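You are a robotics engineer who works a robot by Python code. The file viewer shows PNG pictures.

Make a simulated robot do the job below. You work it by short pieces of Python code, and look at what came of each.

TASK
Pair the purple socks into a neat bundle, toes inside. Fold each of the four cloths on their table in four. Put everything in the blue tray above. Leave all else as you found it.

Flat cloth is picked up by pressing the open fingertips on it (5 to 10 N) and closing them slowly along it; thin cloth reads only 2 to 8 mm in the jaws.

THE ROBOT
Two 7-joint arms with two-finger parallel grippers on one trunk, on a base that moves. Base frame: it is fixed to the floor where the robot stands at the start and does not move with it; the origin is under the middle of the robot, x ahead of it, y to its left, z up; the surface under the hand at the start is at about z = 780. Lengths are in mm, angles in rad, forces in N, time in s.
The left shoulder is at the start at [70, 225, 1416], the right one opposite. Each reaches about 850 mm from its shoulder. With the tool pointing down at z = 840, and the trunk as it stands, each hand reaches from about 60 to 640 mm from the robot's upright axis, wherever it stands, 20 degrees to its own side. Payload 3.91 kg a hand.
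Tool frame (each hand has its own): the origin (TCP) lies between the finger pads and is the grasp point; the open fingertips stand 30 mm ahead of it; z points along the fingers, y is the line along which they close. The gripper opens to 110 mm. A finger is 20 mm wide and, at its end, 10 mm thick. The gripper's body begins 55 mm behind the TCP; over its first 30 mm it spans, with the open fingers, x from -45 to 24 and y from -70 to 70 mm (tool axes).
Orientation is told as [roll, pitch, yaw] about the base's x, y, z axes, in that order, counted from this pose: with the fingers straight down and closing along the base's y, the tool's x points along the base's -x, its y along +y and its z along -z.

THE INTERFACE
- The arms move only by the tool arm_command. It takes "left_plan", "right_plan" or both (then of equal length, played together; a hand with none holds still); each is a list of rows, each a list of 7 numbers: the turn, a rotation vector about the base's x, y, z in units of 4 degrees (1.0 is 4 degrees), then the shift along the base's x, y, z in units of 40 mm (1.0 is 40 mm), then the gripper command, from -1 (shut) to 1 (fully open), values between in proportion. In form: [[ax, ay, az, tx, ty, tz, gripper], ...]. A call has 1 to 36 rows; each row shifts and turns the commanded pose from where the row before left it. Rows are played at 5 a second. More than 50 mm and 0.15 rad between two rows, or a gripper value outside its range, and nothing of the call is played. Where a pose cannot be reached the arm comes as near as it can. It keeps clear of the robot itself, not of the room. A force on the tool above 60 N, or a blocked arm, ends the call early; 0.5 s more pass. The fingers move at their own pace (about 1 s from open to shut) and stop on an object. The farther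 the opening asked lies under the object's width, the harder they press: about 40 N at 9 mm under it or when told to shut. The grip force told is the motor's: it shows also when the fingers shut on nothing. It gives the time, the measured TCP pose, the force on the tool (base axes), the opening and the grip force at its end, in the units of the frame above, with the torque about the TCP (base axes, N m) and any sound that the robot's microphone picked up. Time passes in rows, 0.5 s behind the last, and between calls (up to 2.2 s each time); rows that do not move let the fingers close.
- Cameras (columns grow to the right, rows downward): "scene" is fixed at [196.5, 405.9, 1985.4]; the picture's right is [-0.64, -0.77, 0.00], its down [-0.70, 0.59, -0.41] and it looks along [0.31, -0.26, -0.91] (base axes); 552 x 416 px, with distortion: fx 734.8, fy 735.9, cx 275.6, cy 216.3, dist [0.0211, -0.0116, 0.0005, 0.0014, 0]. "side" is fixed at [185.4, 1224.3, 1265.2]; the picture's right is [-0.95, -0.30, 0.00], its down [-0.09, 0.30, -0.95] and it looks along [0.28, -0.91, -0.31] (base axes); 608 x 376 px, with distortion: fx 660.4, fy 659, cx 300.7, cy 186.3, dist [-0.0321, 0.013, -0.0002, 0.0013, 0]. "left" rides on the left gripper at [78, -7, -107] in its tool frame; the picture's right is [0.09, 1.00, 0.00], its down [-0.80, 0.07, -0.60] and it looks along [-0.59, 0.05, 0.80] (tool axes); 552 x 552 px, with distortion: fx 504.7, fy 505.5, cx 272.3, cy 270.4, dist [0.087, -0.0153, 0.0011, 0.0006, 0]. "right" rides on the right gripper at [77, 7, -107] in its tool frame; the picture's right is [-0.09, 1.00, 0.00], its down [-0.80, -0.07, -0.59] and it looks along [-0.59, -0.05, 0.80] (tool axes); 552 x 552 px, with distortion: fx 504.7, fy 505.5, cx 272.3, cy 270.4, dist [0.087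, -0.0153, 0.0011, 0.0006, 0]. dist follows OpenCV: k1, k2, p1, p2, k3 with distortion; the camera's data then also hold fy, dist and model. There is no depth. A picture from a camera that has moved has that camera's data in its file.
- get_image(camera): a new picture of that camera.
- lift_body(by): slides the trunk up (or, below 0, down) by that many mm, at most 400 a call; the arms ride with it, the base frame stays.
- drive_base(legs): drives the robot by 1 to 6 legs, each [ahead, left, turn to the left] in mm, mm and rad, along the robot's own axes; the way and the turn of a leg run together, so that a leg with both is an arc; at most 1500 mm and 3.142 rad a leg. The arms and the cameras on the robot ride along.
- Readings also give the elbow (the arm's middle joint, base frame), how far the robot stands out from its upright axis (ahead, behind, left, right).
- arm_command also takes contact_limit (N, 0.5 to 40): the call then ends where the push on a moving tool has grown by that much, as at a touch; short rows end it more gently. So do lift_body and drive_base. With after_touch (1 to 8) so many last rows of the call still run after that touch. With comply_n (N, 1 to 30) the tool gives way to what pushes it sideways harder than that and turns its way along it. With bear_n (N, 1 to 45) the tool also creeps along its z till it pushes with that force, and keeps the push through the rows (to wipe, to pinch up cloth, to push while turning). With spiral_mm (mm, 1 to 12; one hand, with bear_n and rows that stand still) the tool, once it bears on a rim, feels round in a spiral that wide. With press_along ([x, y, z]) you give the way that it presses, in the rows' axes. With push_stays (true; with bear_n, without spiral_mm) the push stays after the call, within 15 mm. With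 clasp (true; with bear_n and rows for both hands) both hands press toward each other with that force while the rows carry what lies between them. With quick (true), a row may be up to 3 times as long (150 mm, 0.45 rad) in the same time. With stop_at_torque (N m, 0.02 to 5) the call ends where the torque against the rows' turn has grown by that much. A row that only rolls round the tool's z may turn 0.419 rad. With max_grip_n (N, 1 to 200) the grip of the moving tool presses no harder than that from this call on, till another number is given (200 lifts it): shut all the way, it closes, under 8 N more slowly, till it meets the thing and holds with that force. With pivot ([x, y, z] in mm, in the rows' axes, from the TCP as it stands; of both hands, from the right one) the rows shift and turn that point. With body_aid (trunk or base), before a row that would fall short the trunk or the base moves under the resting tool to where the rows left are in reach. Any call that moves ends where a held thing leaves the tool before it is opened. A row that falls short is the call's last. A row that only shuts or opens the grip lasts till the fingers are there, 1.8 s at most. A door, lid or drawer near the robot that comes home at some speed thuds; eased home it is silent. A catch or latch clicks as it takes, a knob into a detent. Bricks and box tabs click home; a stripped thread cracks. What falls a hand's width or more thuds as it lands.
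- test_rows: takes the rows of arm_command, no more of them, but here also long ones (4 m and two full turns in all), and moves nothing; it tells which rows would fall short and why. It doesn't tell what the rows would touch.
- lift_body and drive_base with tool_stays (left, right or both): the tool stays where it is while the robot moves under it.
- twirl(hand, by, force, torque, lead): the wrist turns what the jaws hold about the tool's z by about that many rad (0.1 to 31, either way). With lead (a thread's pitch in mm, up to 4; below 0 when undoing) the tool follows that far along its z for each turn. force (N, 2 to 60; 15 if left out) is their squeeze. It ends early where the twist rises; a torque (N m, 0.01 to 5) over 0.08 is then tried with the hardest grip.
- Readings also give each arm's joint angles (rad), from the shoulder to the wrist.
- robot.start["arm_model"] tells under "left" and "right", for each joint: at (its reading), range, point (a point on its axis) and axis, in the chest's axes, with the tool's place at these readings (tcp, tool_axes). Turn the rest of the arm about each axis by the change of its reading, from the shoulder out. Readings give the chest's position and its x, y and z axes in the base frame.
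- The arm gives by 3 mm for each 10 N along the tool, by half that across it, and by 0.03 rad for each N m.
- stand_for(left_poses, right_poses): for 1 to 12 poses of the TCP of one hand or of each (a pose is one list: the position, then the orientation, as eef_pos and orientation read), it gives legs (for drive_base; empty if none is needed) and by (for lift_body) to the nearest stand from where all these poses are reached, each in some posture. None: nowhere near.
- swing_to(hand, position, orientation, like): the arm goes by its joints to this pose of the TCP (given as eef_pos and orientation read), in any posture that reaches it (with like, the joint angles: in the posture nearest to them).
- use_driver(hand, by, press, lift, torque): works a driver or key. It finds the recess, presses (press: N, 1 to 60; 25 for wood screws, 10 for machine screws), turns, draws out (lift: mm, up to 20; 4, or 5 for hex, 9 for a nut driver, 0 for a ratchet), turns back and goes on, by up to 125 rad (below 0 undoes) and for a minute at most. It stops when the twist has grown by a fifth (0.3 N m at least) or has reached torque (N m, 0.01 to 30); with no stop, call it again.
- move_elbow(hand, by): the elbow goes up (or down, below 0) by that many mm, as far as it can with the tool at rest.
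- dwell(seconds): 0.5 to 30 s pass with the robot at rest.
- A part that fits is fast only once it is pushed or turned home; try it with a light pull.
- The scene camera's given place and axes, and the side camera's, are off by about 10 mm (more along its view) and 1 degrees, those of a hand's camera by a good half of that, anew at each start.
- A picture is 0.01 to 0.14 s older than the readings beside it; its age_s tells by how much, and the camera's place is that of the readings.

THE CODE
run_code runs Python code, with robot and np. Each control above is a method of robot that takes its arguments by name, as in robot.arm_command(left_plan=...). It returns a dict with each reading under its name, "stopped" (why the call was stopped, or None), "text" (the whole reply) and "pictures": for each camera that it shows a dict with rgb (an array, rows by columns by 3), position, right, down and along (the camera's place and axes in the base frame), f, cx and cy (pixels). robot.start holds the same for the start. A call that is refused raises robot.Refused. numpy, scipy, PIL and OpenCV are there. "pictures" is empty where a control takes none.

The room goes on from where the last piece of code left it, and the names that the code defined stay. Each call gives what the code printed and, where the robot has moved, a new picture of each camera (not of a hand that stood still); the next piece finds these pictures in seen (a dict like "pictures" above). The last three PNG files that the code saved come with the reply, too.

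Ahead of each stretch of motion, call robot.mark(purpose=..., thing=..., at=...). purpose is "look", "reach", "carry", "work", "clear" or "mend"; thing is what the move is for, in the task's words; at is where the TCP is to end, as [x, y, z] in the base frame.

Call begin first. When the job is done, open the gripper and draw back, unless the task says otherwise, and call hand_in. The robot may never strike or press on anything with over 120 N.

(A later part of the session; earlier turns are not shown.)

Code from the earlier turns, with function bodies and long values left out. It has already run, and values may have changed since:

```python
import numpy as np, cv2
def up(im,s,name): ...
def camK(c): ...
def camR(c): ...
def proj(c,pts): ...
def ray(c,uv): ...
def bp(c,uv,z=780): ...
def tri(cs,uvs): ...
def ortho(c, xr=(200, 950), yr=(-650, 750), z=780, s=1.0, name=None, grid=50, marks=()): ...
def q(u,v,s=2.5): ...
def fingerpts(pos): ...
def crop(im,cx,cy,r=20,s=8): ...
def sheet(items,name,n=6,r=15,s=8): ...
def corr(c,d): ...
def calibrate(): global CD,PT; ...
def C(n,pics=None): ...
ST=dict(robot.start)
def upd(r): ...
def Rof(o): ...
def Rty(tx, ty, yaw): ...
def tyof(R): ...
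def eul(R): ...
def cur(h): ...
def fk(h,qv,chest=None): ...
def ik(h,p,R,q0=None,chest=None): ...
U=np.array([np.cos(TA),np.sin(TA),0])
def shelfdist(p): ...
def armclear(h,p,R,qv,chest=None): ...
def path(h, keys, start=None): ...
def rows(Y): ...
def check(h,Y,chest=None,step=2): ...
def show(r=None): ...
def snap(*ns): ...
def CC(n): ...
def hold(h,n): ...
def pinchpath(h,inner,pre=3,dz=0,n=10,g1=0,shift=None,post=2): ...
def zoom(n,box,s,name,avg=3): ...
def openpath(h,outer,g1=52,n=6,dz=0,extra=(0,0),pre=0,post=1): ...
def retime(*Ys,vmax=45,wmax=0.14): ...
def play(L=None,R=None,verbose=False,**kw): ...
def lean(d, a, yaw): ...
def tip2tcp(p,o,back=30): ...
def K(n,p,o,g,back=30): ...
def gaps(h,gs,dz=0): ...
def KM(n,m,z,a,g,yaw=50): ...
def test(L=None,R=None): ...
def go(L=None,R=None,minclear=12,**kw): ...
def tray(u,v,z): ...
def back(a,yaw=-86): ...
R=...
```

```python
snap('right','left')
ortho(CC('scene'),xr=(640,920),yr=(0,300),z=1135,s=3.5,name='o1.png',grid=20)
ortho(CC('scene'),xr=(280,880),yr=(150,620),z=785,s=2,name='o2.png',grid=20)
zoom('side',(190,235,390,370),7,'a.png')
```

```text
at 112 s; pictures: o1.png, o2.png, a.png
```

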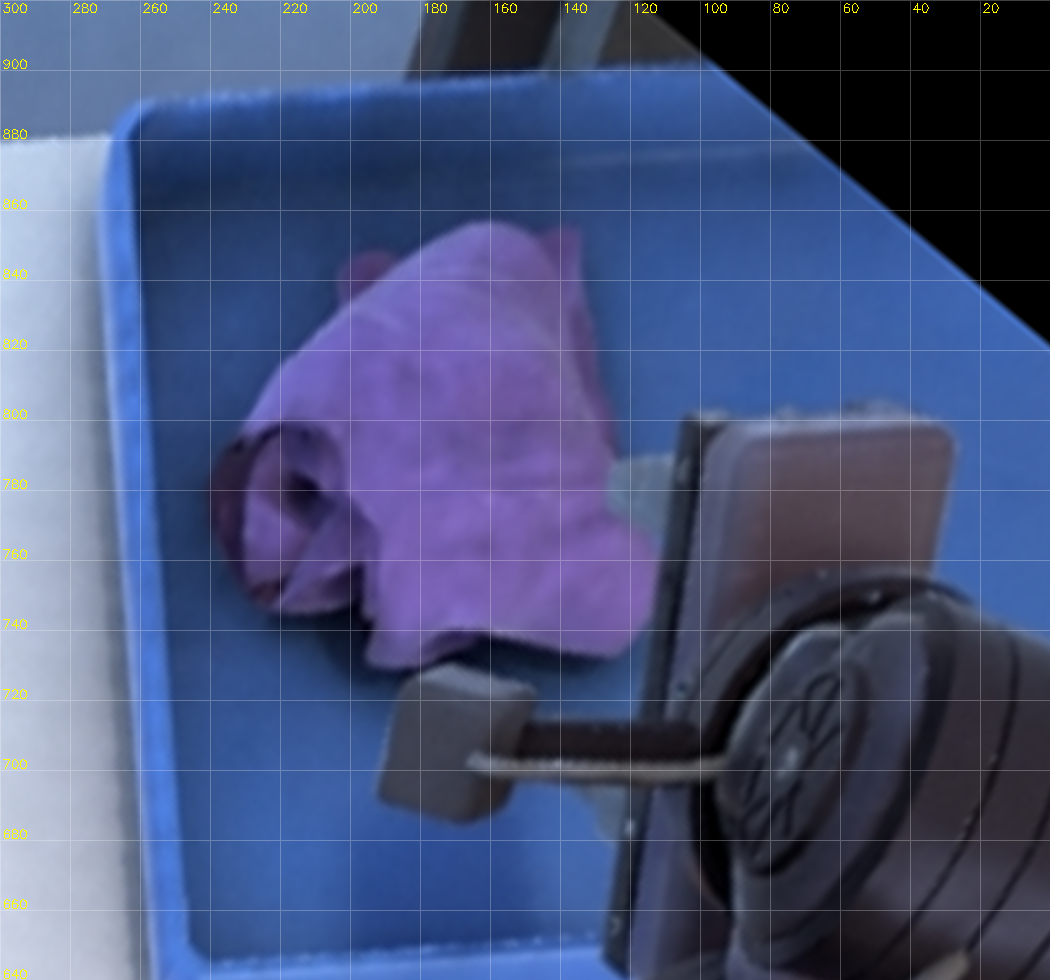

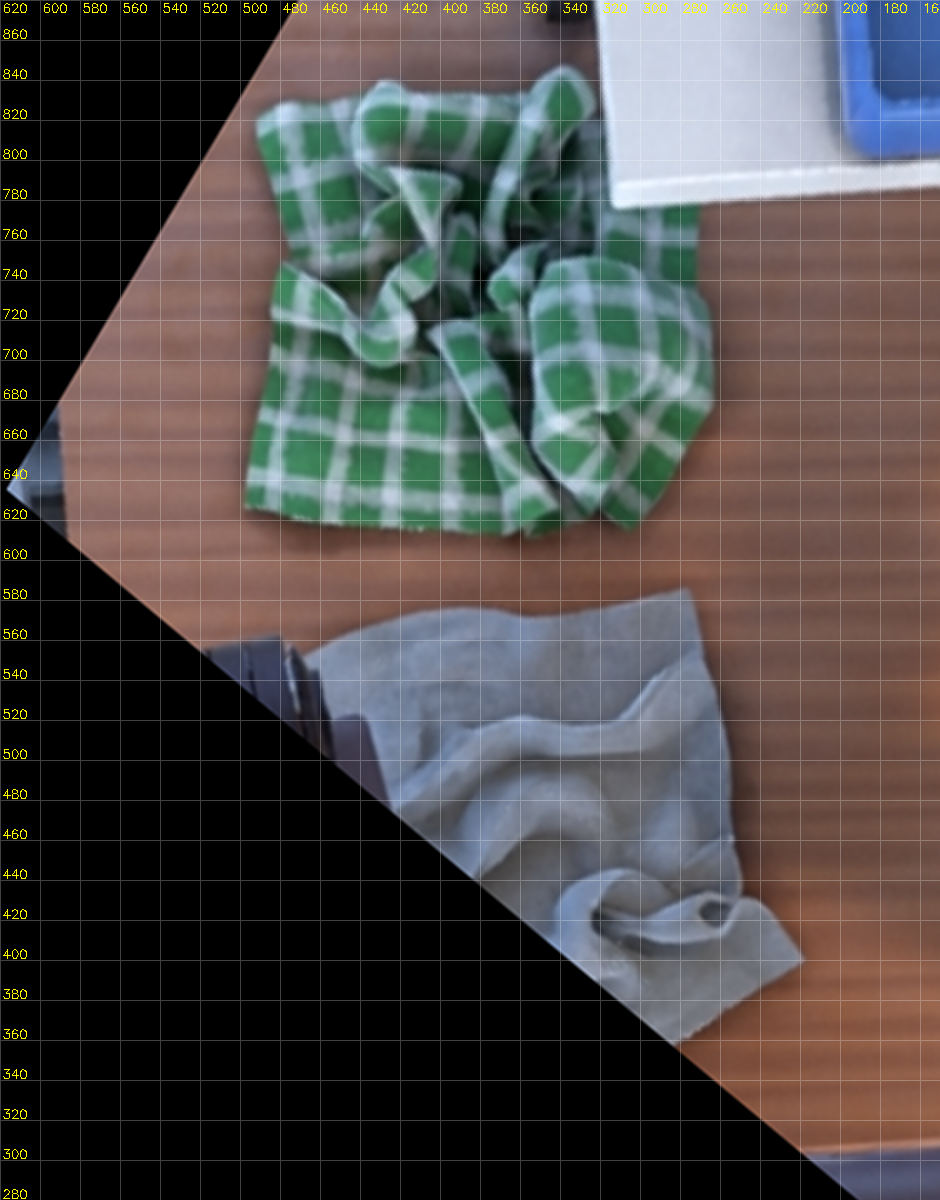

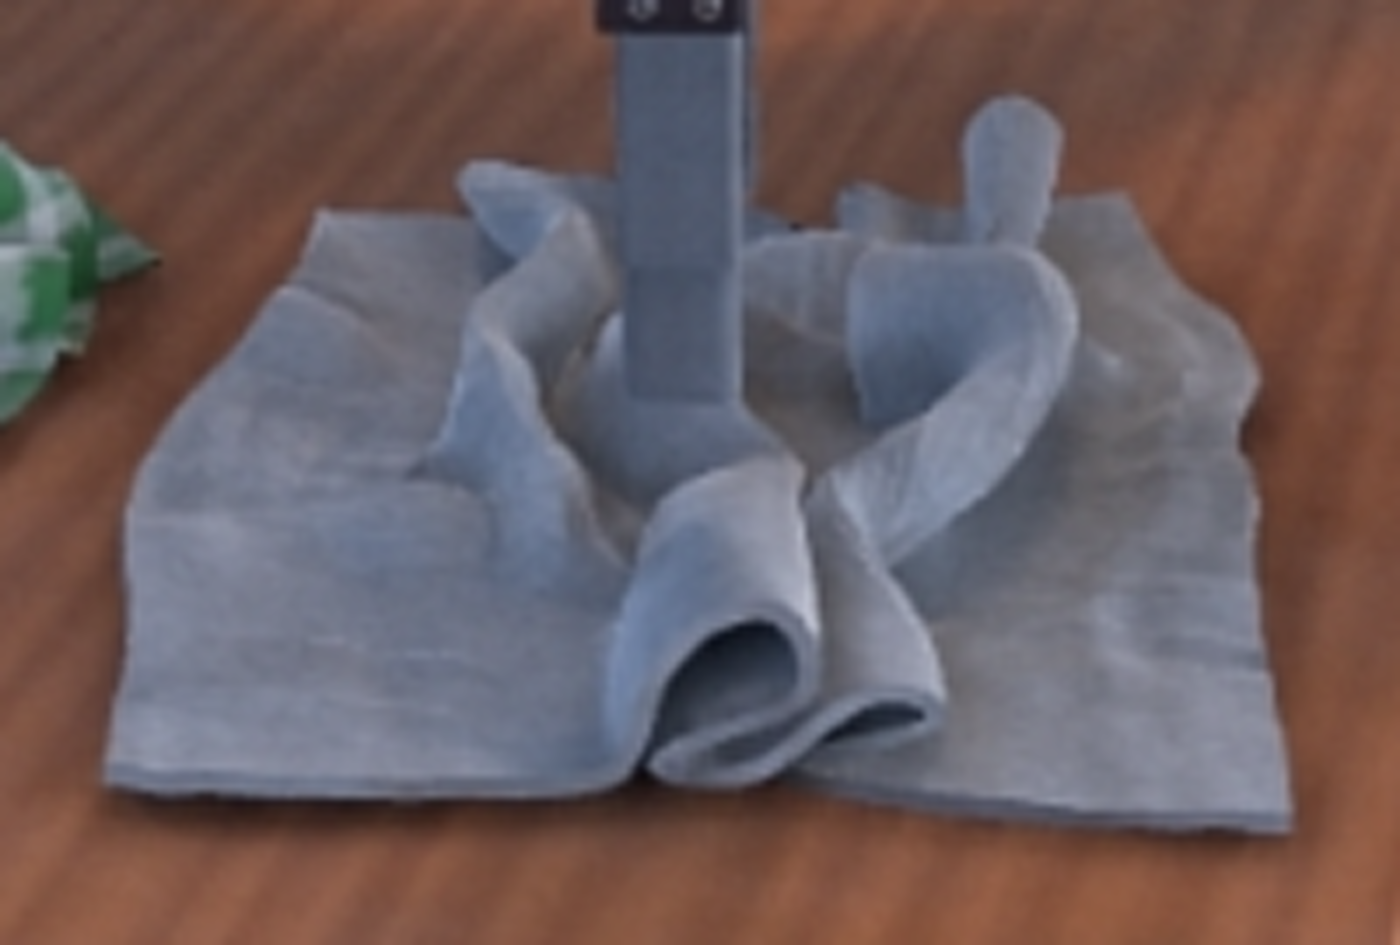

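```python
G2=np.array([585,276,0.]); e2=np.array([-0.17,0.985,0]); G3=np.array([402,218.5,0.]); e3=np.array([-0.57,0.82,0])
pL=G2+25*e2+14*np.array([-0.985,-0.17,0]); pR=G3+25*e3+14*np.array([0.82,0.57,0]); print(pL,pR)
L=path('left',[(13,480,430,905,0,0,-75,50),(11,555,320,870,0,0,-162,38),(5,pL[0],pL[1],828,0,0,-170,37)])
R=path('right',[(5,545,150,1225,*back(42,-78),45),(9,470,170,1030,*back(22,-25),40),(10,405,235,885,0,0,30,37),(5,pR[0],pR[1],832,0,0,35,37)])
check('left',L);check('right',R); print(test(L,R))
```

```text
[566.96 298.25   0.  ] [399.23 246.98   0.  ]
left ik err max 0.0 shelf clearance [200, 198, 190, 179, 167, 153, 139, 123, 101, 76, 54, 40, 35, 37, 46, 52] q [ 0.41  0.02 -0.61  0.93 -0.7  -1.18 -1.74]
right ik err max 0.0 shelf clearance [106, 135, 162, 163, 147, 128, 125, 132, 149, 173, 184, 183, 185, 190, 196, 199] q [-0.17  0.08 -0.73  1.54  0.25 -1.35 -0.12]
every row is in reach
at 112 s; pictures: scene, side
```

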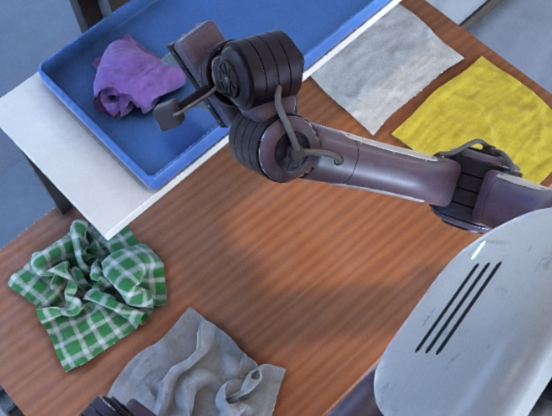

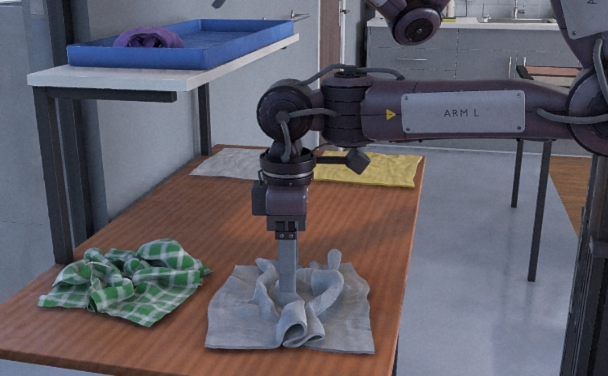

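```python
robot.mark(purpose='reach',thing='grey cloth',at=[567,298,812])
go(L,R); show(); print(ST['left_joint angles'],ST['right_joint angles'])
def fingers(h,pose=None):
    s=cur(h) if pose is None else np.array(pose); Rm=Rty(*s[3:6]); g=ST[h+'_finger_gap'] if pose is None else s[6]
    return [s[:3]+Rm@np.array([x,y,30]) for y in(-g/2,g/2) for x in(-10,10)]
def handview(h,name,z=784,r=70,s=5,ctr=None):
    snap(h); p=cur(h) if ctr is None else ctr; x0=int(p[0]//10*10); y0=int(p[1]//10*10)
    ortho(CC(h),xr=(x0-r,x0+r),yr=(y0-r,y0+r),z=z,s=s,name=name,grid=10 if r<=70 else 20,marks=fingers(h))
handview('left','o1.png'); handview('right','o2.png',z=787)
```

```text
left [ 566.6  298.5  828.    -0.2    0.4 -169.7] gap 36.7 grip 0.1 F [1.0, 0.1, 0.2] elbow [307.0, 487.0, 1149.0]
right [400.  246.8 832.7   0.1   0.3  34.8] gap 38.2 grip 0.2 F [-0.2, -0.2, 1.5] elbow [129.0, 32.0, 1119.0]
t 119.2 stopped None base [99.6, 269.3, -0.002] chest [104.9, 265.3, 1416.5]
[0.417, 0.028, -0.625, 0.939, -0.744, -1.173, -1.686] [-0.192, 0.07, -0.723, 1.55, 0.339, -1.349, -0.213]
at 119 s; pictures: scene, right, left, side, o1.png, o2.png
```

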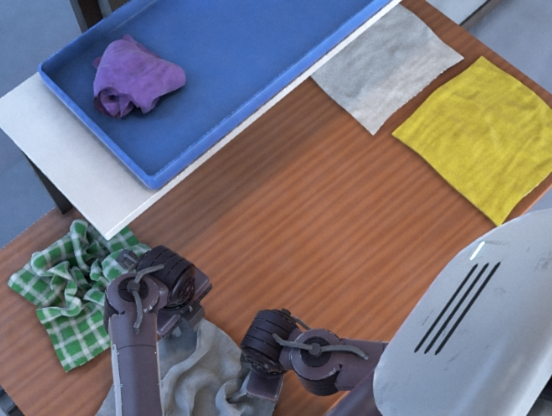

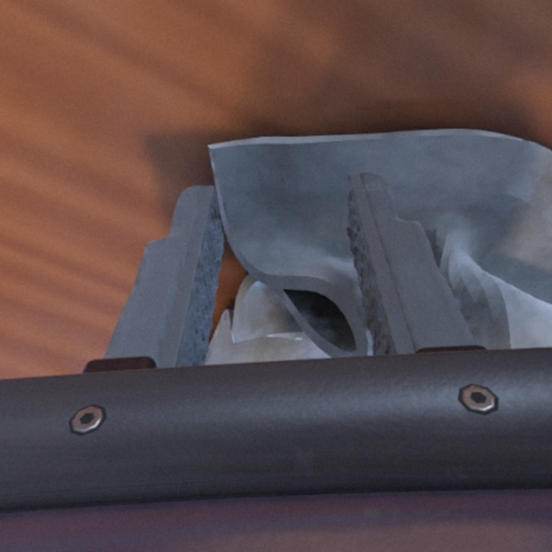

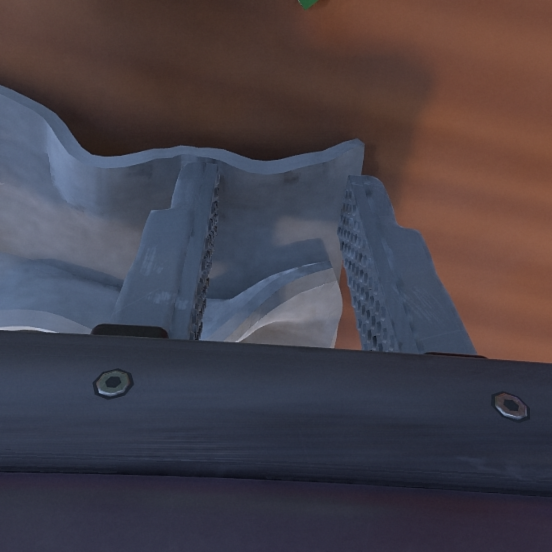

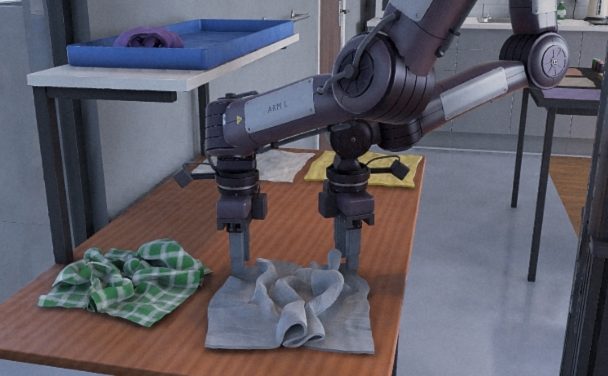

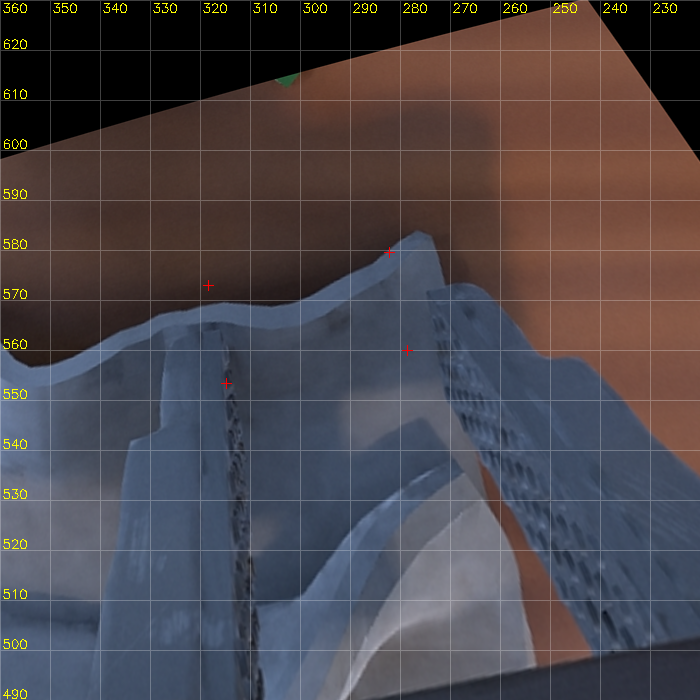

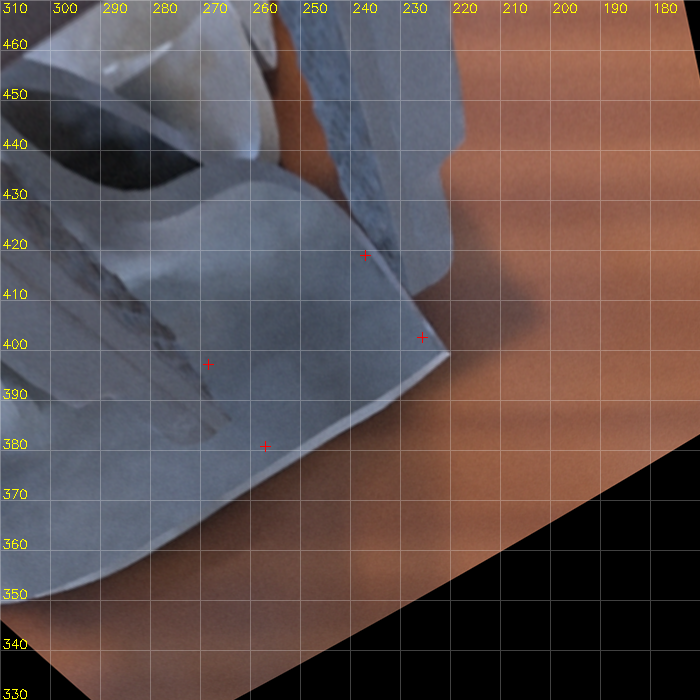

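```python
def press(tg,z=813.5,n=3,hold=3,N=7):
    Ys={}
    for h,p in tg.items():
        s=cur(h); Ys[h]=path(h,[(n,p[0],p[1],z,*s[3:6],s[6]),(hold,p[0],p[1],z,*s[3:6],s[6])])
    r=play(Ys.get('left'),Ys.get('right'),bear_n=N)
    for h in tg: print('pressed',h,cur(h)[:3],ST[h+'_wrist_force'])
    return r
def pinch2(h,inner,pre=2,n=6,post=3,gend=4):
    s=cur(h); g0=s[6]; inner=np.array(inner[:2],float); inner/=np.linalg.norm(inner)
    gs=[g0]*pre+list(np.linspace(g0,10,n)[1:])+[0]*(post+1); Y=[s.copy()]; prev=g0
    for g in gs:
        y=s.copy(); y[6]=g; y[:2]+=inner*(g0-max(prev,gend))/2; prev=g; Y.append(y)
    return np.array(Y)
press({'left':pL+[-5,1.5,0],'right':pR+4*e3})
play(pinch2('left',e2),pinch2('right',e3),bear_n=7); show()
```

```text
pressed left [564.3 299.2 813.8] [1.7, -0.7, 6.7]
pressed right [397.2 250.3 815.4] [0.3, 0.3, 3.0]
left [ 560.6  313.2  815.    -0.5   -0.3 -170. ] gap 3.5 grip 39.5 F [-0.3, -3.1, 8.9] elbow [303.0, 500.0, 1147.0]
right [388.9 262.9 813.7   0.2   0.1  34.7] gap 4.3 grip 12.0 F [0.0, -0.3, 6.8] elbow [131.0, 42.0, 1119.0]
t 124.2 stopped None base [99.6, 269.2, -0.002] chest [103.3, 264.5, 1416.5]
at 124 s; pictures: scene, right, left, side
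```

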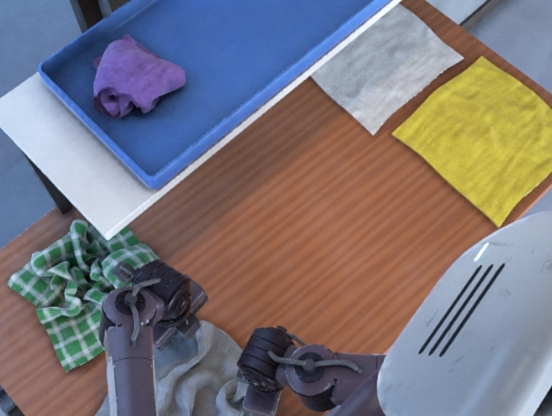

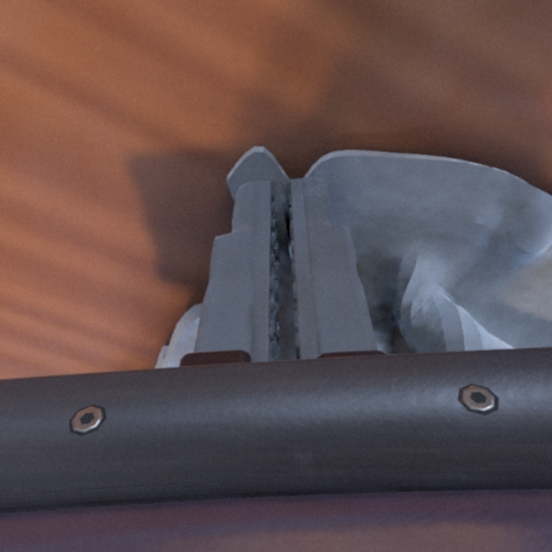

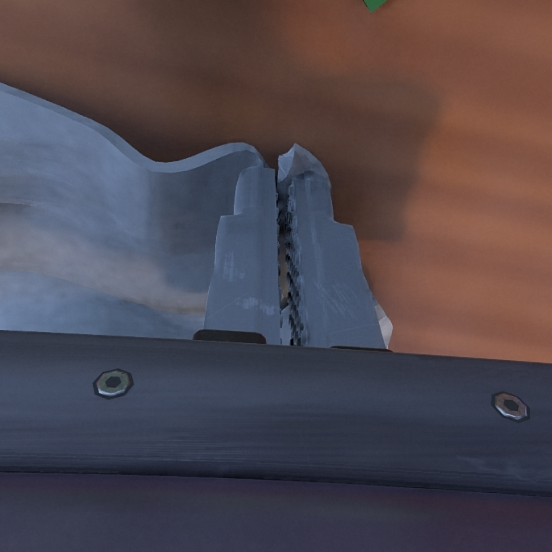

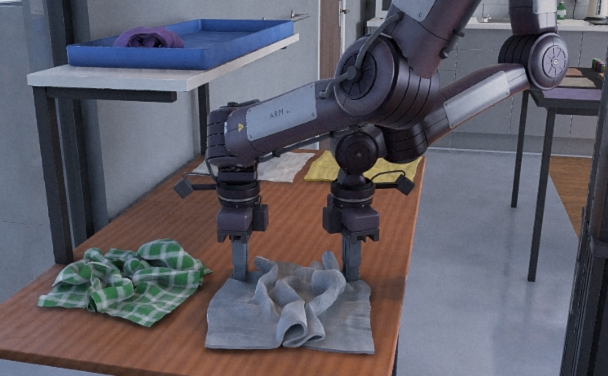

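```python
robot.mark(purpose='work',thing='grey cloth',at=[380,395,1050])
def pair(c,ang,sep): 
    d=np.array([np.cos(np.radians(ang)),np.sin(np.radians(ang))]); return np.array(c)+d*sep/2,np.array(c)-d*sep/2
kl=[];kr=[]
for n,c,ang,sep,z,yl,yr,a in [(4,(465,290),20,190,845,-164,38,0),(5,(430,290),45,235,935,-135,55,6),(5,(400,260),78,290,1000,-102,80,12),(4,(392,235),94,325,1020,-86,94,14)]:
    a_,b_=pair(c,ang,sep); kl.append(K(n,[*a_,z],back(a,yl),0)); kr.append(K(n,[*b_,z],back(a,yr),0))
L=path('left',kl);R=path('right',kr)
check('left',L);check('right',R); print(test(L,R))
```

```text
left ik err max 0.0 shelf clearance [66, 46, 34, 43, 70, 84, 113, 148, 176, 199, 199] q [-0.57  0.22 -0.25  2.46 -0.69 -1.65 -0.49]
right ik err max 0.0 shelf clearance [213, 210, 213, 227, 229, 226, 220, 213, 203, 189, 189] q [-0.62  0.29 -0.26  2.47  0.34 -1.57 -1.59]
every row is in reach
at 124 s; pictures: scene, side
```

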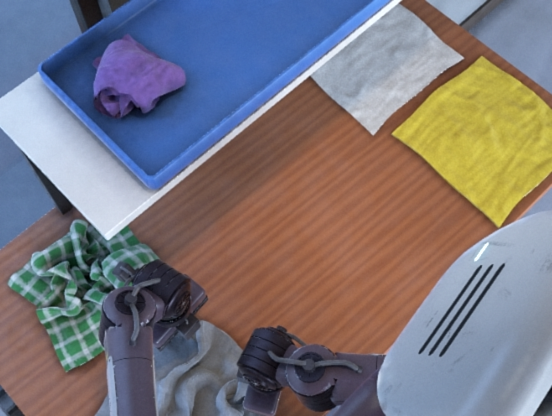

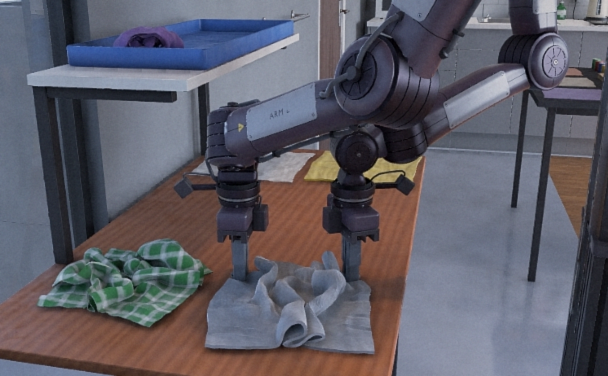

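```python
kl=[];kr=[]
for n,c,ang,sep,z,yl,yr,a in [(4,(465,290),20,190,845,-164,38,0),(5,(432,290),45,235,935,-135,55,6),(5,(410,260),78,290,1000,-102,80,12),(4,(408,235),94,325,1018,-86,94,15)]:
    a_,b_=pair(c,ang,sep); kl.append(K(n,[*a_,z],back(a,yl),0)); kr.append(K(n,[*b_,z],back(a,yr),0))
go(path('left',kl),path('right',kr)); show(); print(ST['left_joint angles'],ST['right_joint angles'])
zoom('side',(200,80,440,330),5,'a.png')
```

```text
left [ 387.7  399.  1042.8    0.7  -14.3  -86. ] gap 3.5 grip 40.0 F [0.3, -0.7, -2.3] elbow [35.0, 536.0, 1153.0]
right [ 410.4   73.2 1044.2    0.9  -15.    94. ] gap 3.9 grip 10.6 F [-0.8, 0.8, 3.2] elbow [13.0, -2.0, 1165.0]
t 128.9 stopped None base [99.6, 269.2, -0.002] chest [102.3, 264.8, 1417.1]
[-0.541, 0.168, -0.208, 2.419, -0.775, -1.635, -0.464] [-0.628, 0.148, -0.14, 2.445, 0.016, -1.541, -1.452]
at 130 s; pictures: scene, right, left, side, a.png
```

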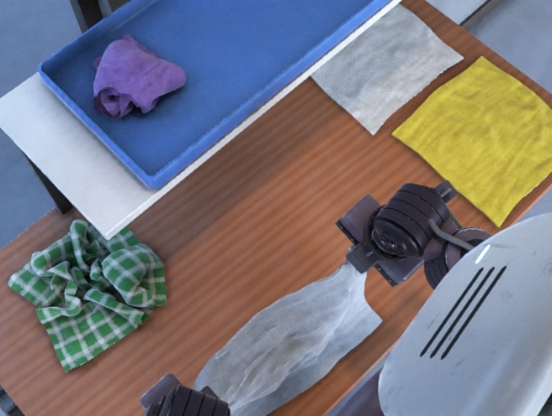

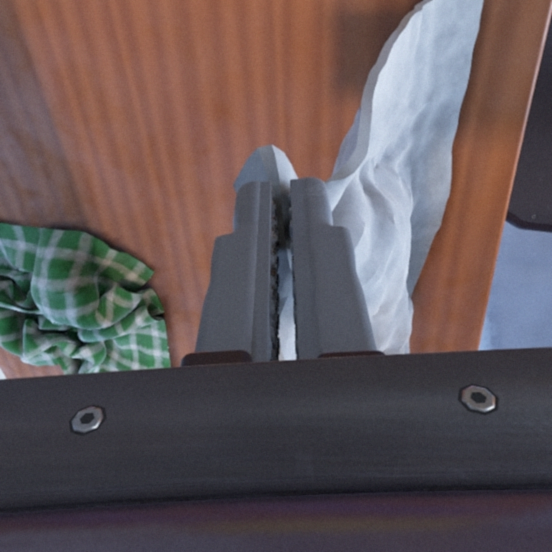

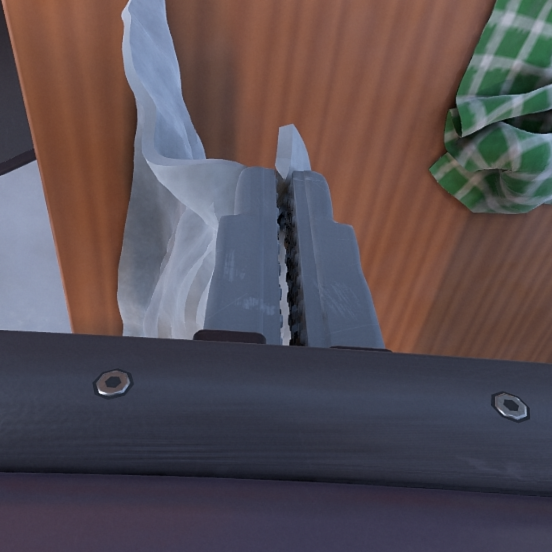

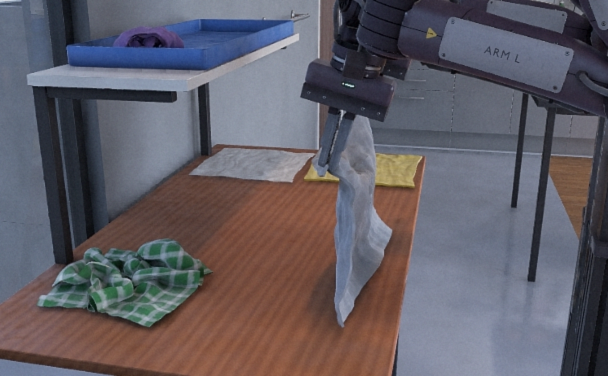

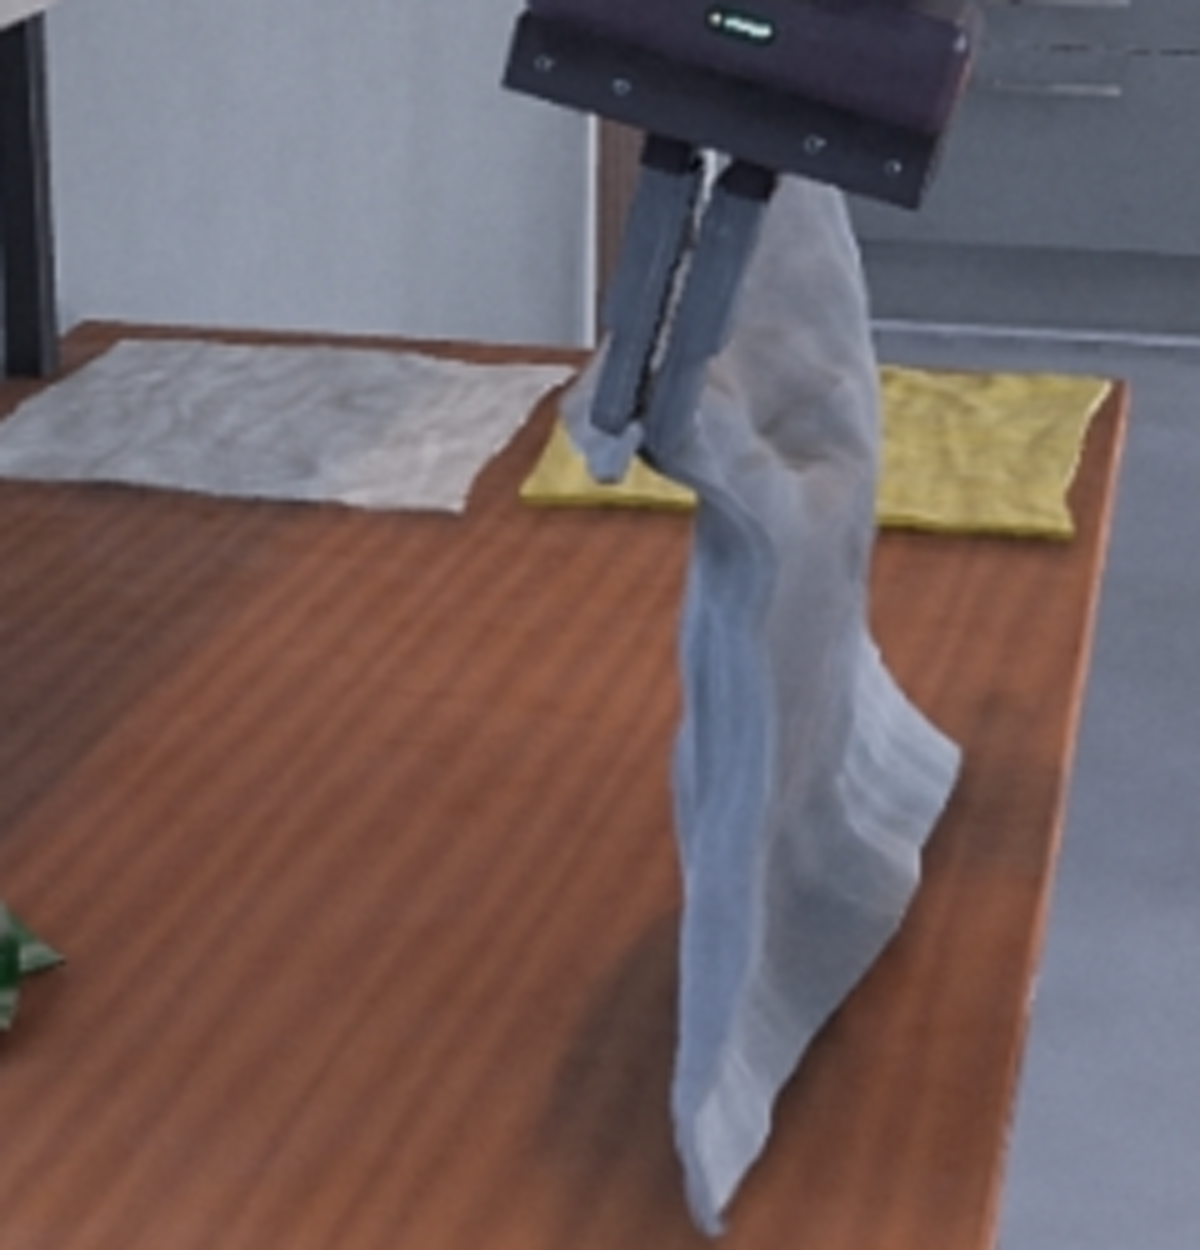

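```python
zoom('scene',(180,230,420,416),6,'b.png'); snap('left','right')
print(tri([CC('scene'),CC('side'),CC('right')],[(381,320),(392,230),(483,-2)]), tri([CC('scene'),CC('side')],[(381,320),(392,230)]))
print(bp(CC('side'),[(342,326)],782), bp(CC('left'),[(128,0)],782))
```

```text
(array([356.17,  51.33, 793.23]), [np.float64(7.035463417877586), np.float64(3.9431301904442835), np.float64(5.5114561886882685)]) (array([357.43,  42.05, 786.09]), [np.float64(2.0279312033930714), np.float64(2.0279312033928907)])
[[367.03 412.49 782.  ]] [[359.58 403.59 782.  ]]
at 130 s; pictures: b.png
```

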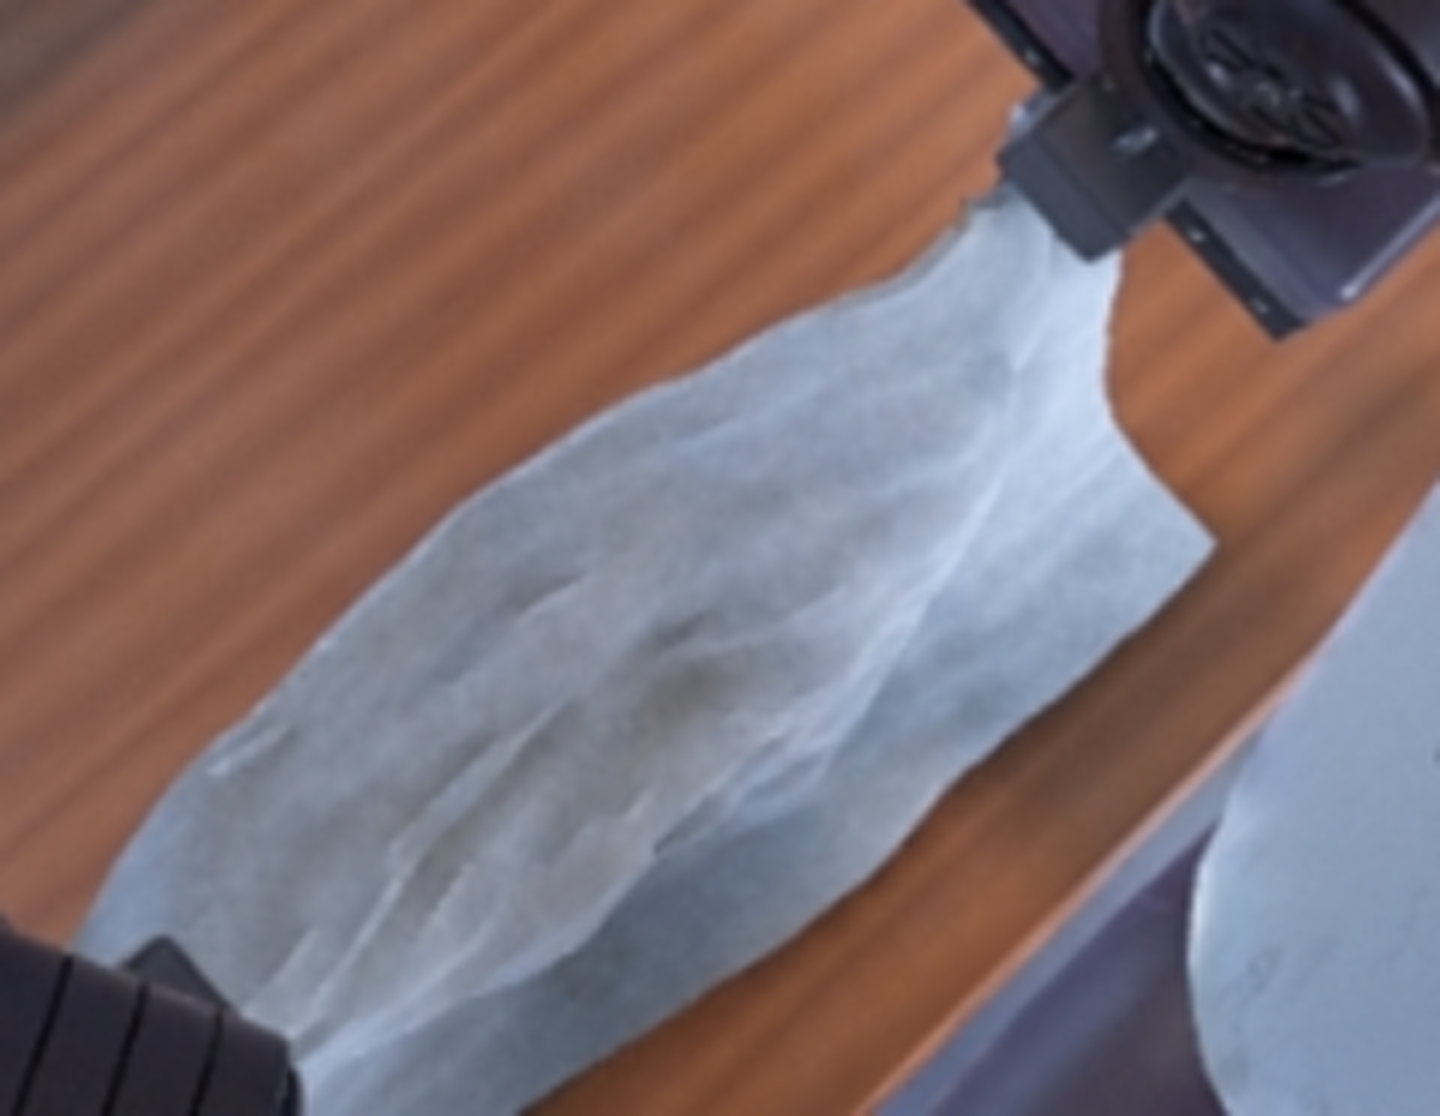

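```python
def pairpath(keys,c0,yl=-86,yr=94,ang=94.2):
    # keys: n, u (along table depth from c0), z of tips, sep, lean back, gap
    kl=[];kr=[]
    for n,u,z,sep,a,g in keys:
        a_,b_=pair(np.array(c0)+U[:2]*u,ang,sep); kl.append(K(n,[*a_,z],back(a,yl),g)); kr.append(K(n,[*b_,z],back(a,yr),g))
    return path('left',kl),path('right',kr)
c0=(408,232)
L,R=pairpath([(3,25,1016,343,13,0),(4,85,972,343,9,0),(4,145,908,343,6,0),(4,190,850,343,6,0)],c0)
check('left',L);check('right',R)
go(L,R); show()
zoom('side',(180,180,440,350),5,'a.png'); zoom('scene',(120,200,420,416),4,'b.png')
```

```text
left ik err max 0.0 shelf clearance [186, 171, 148, 116, 90, 82, 81, 66, 62] q [ 0.15  0.11 -0.23  1.36 -0.55 -1.35 -0.74]
right ik err max 0.0 shelf clearance [176, 157, 131, 95, 65, 53, 47, 25, 19] q [ 0.15 -0.01 -0.08  1.33  0.01 -1.37 -1.56]
left [581.4 418.1 880.1   0.3  -6.3 -86.1] gap 3.5 grip 40.2 F [0.3, 0.1, 0.4] elbow [227.0, 524.0, 1124.0]
right [606.9  74.8 880.1   0.3  -6.2  94.2] gap 3.9 grip 10.6 F [-0.7, 1.0, 2.4] elbow [228.0, 43.0, 1122.0]
t 133.8 stopped None base [99.6, 269.3, -0.002] chest [105.2, 265.3, 1417.1]
at 134 s; pictures: scene, right, left, side, a.png, b.png
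```

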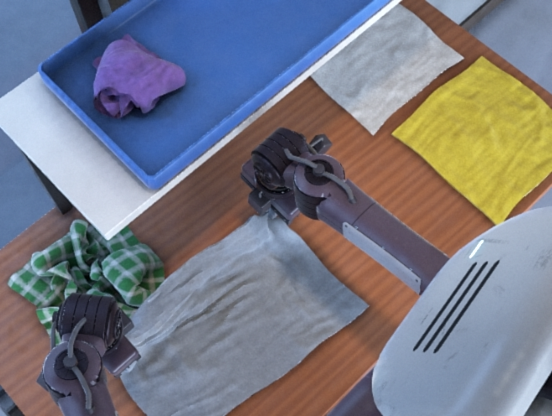

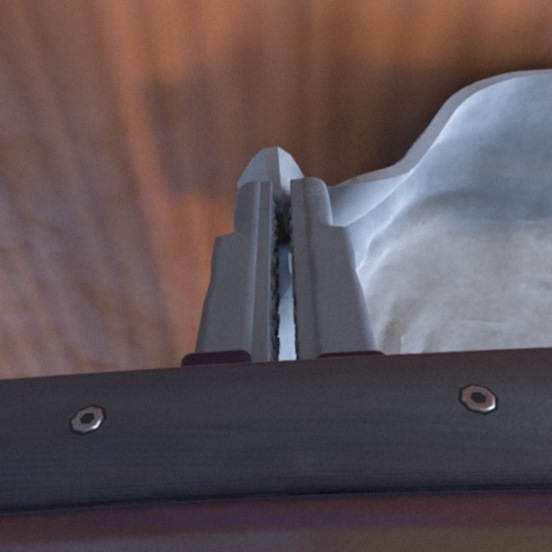

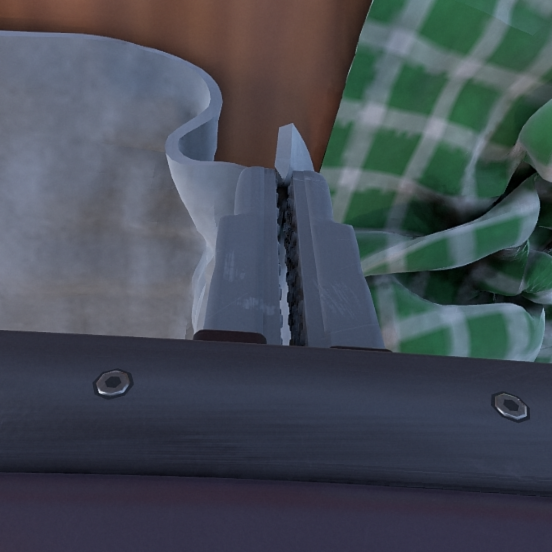

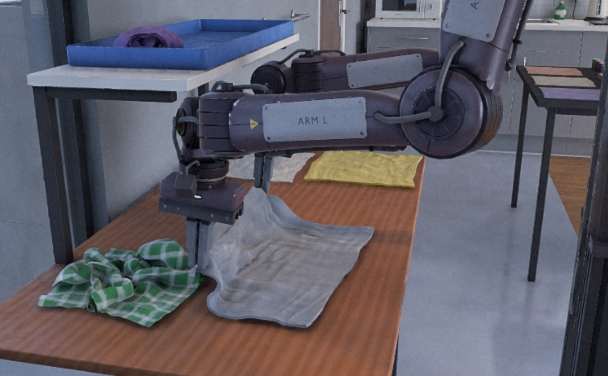

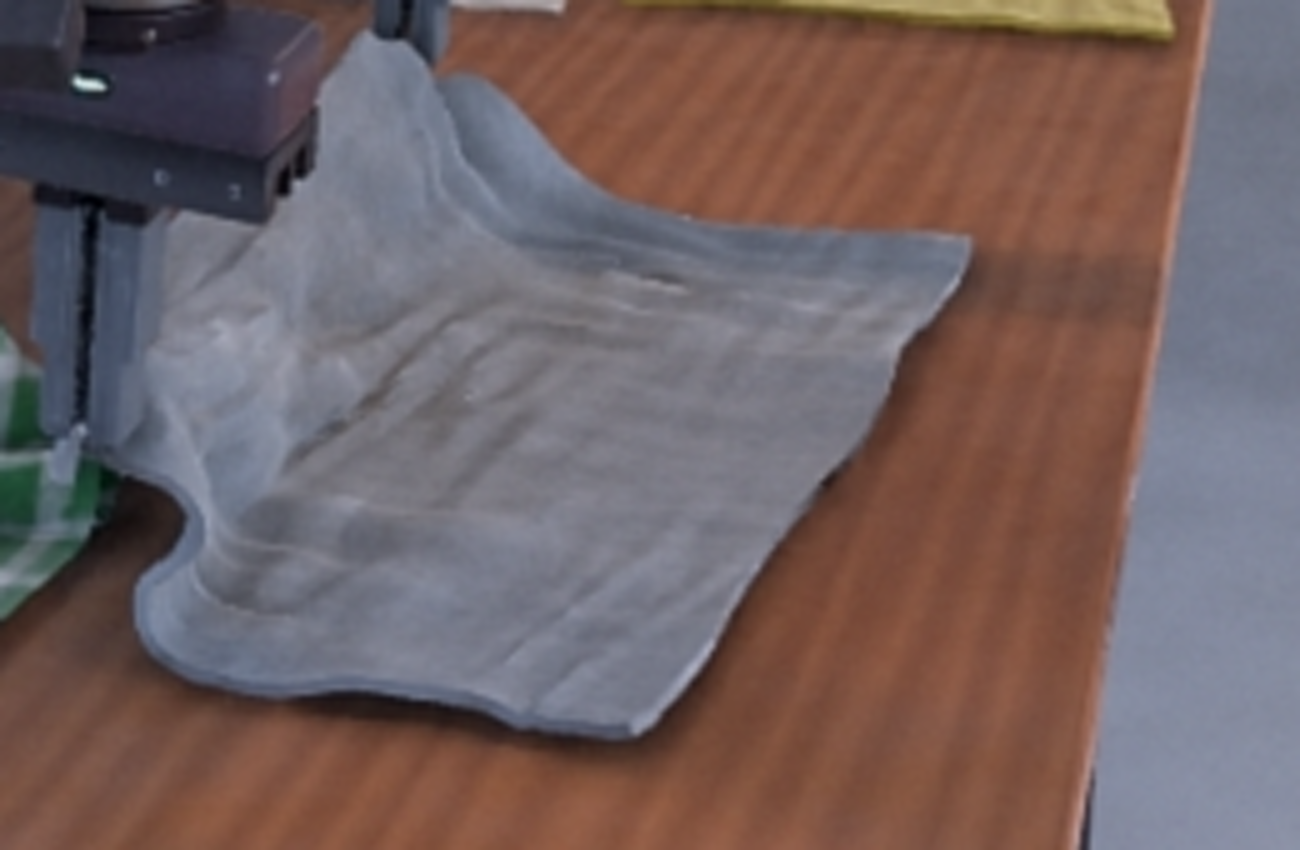

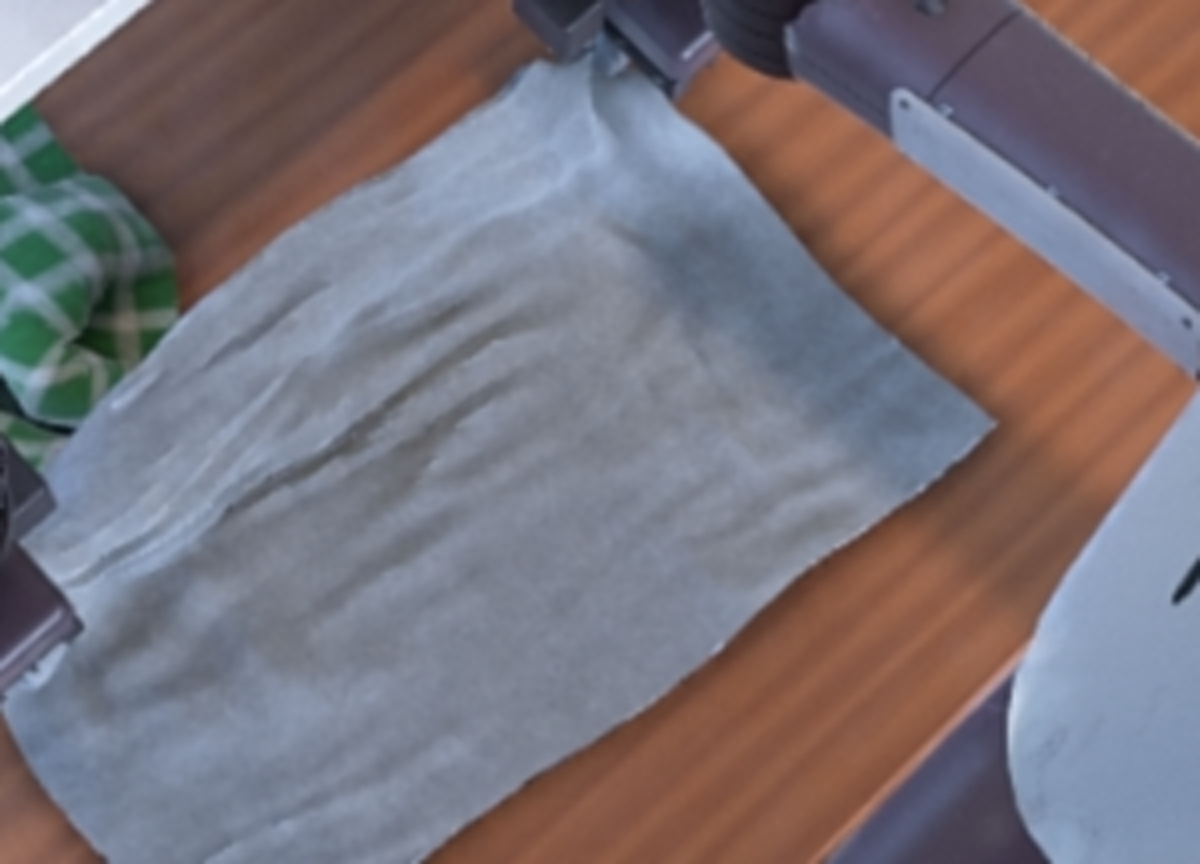

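```python
ortho(CC('scene'),xr=(320,660),yr=(0,460),z=784,s=2.5,name='o1.png',grid=20)
ortho(CC('side'),xr=(320,660),yr=(0,460),z=784,s=2.5,name='o2.png',grid=20)
print(tri([CC('scene'),CC('side')],[(120+997/4-.5,200+423/4-.5),(180+972/5-.5,180+238/5-.5)]), bp(CC('side'),[(180+635/5-.5,180+735/5-.5)],783))
```

```text
(array([391.12,  40.84, 787.43]), [np.float64(0.2075935142617515), np.float64(0.20759351426177822)]) [[414.51 429.91 783.  ]]
at 134 s; pictures: o1.png, o2.png
```

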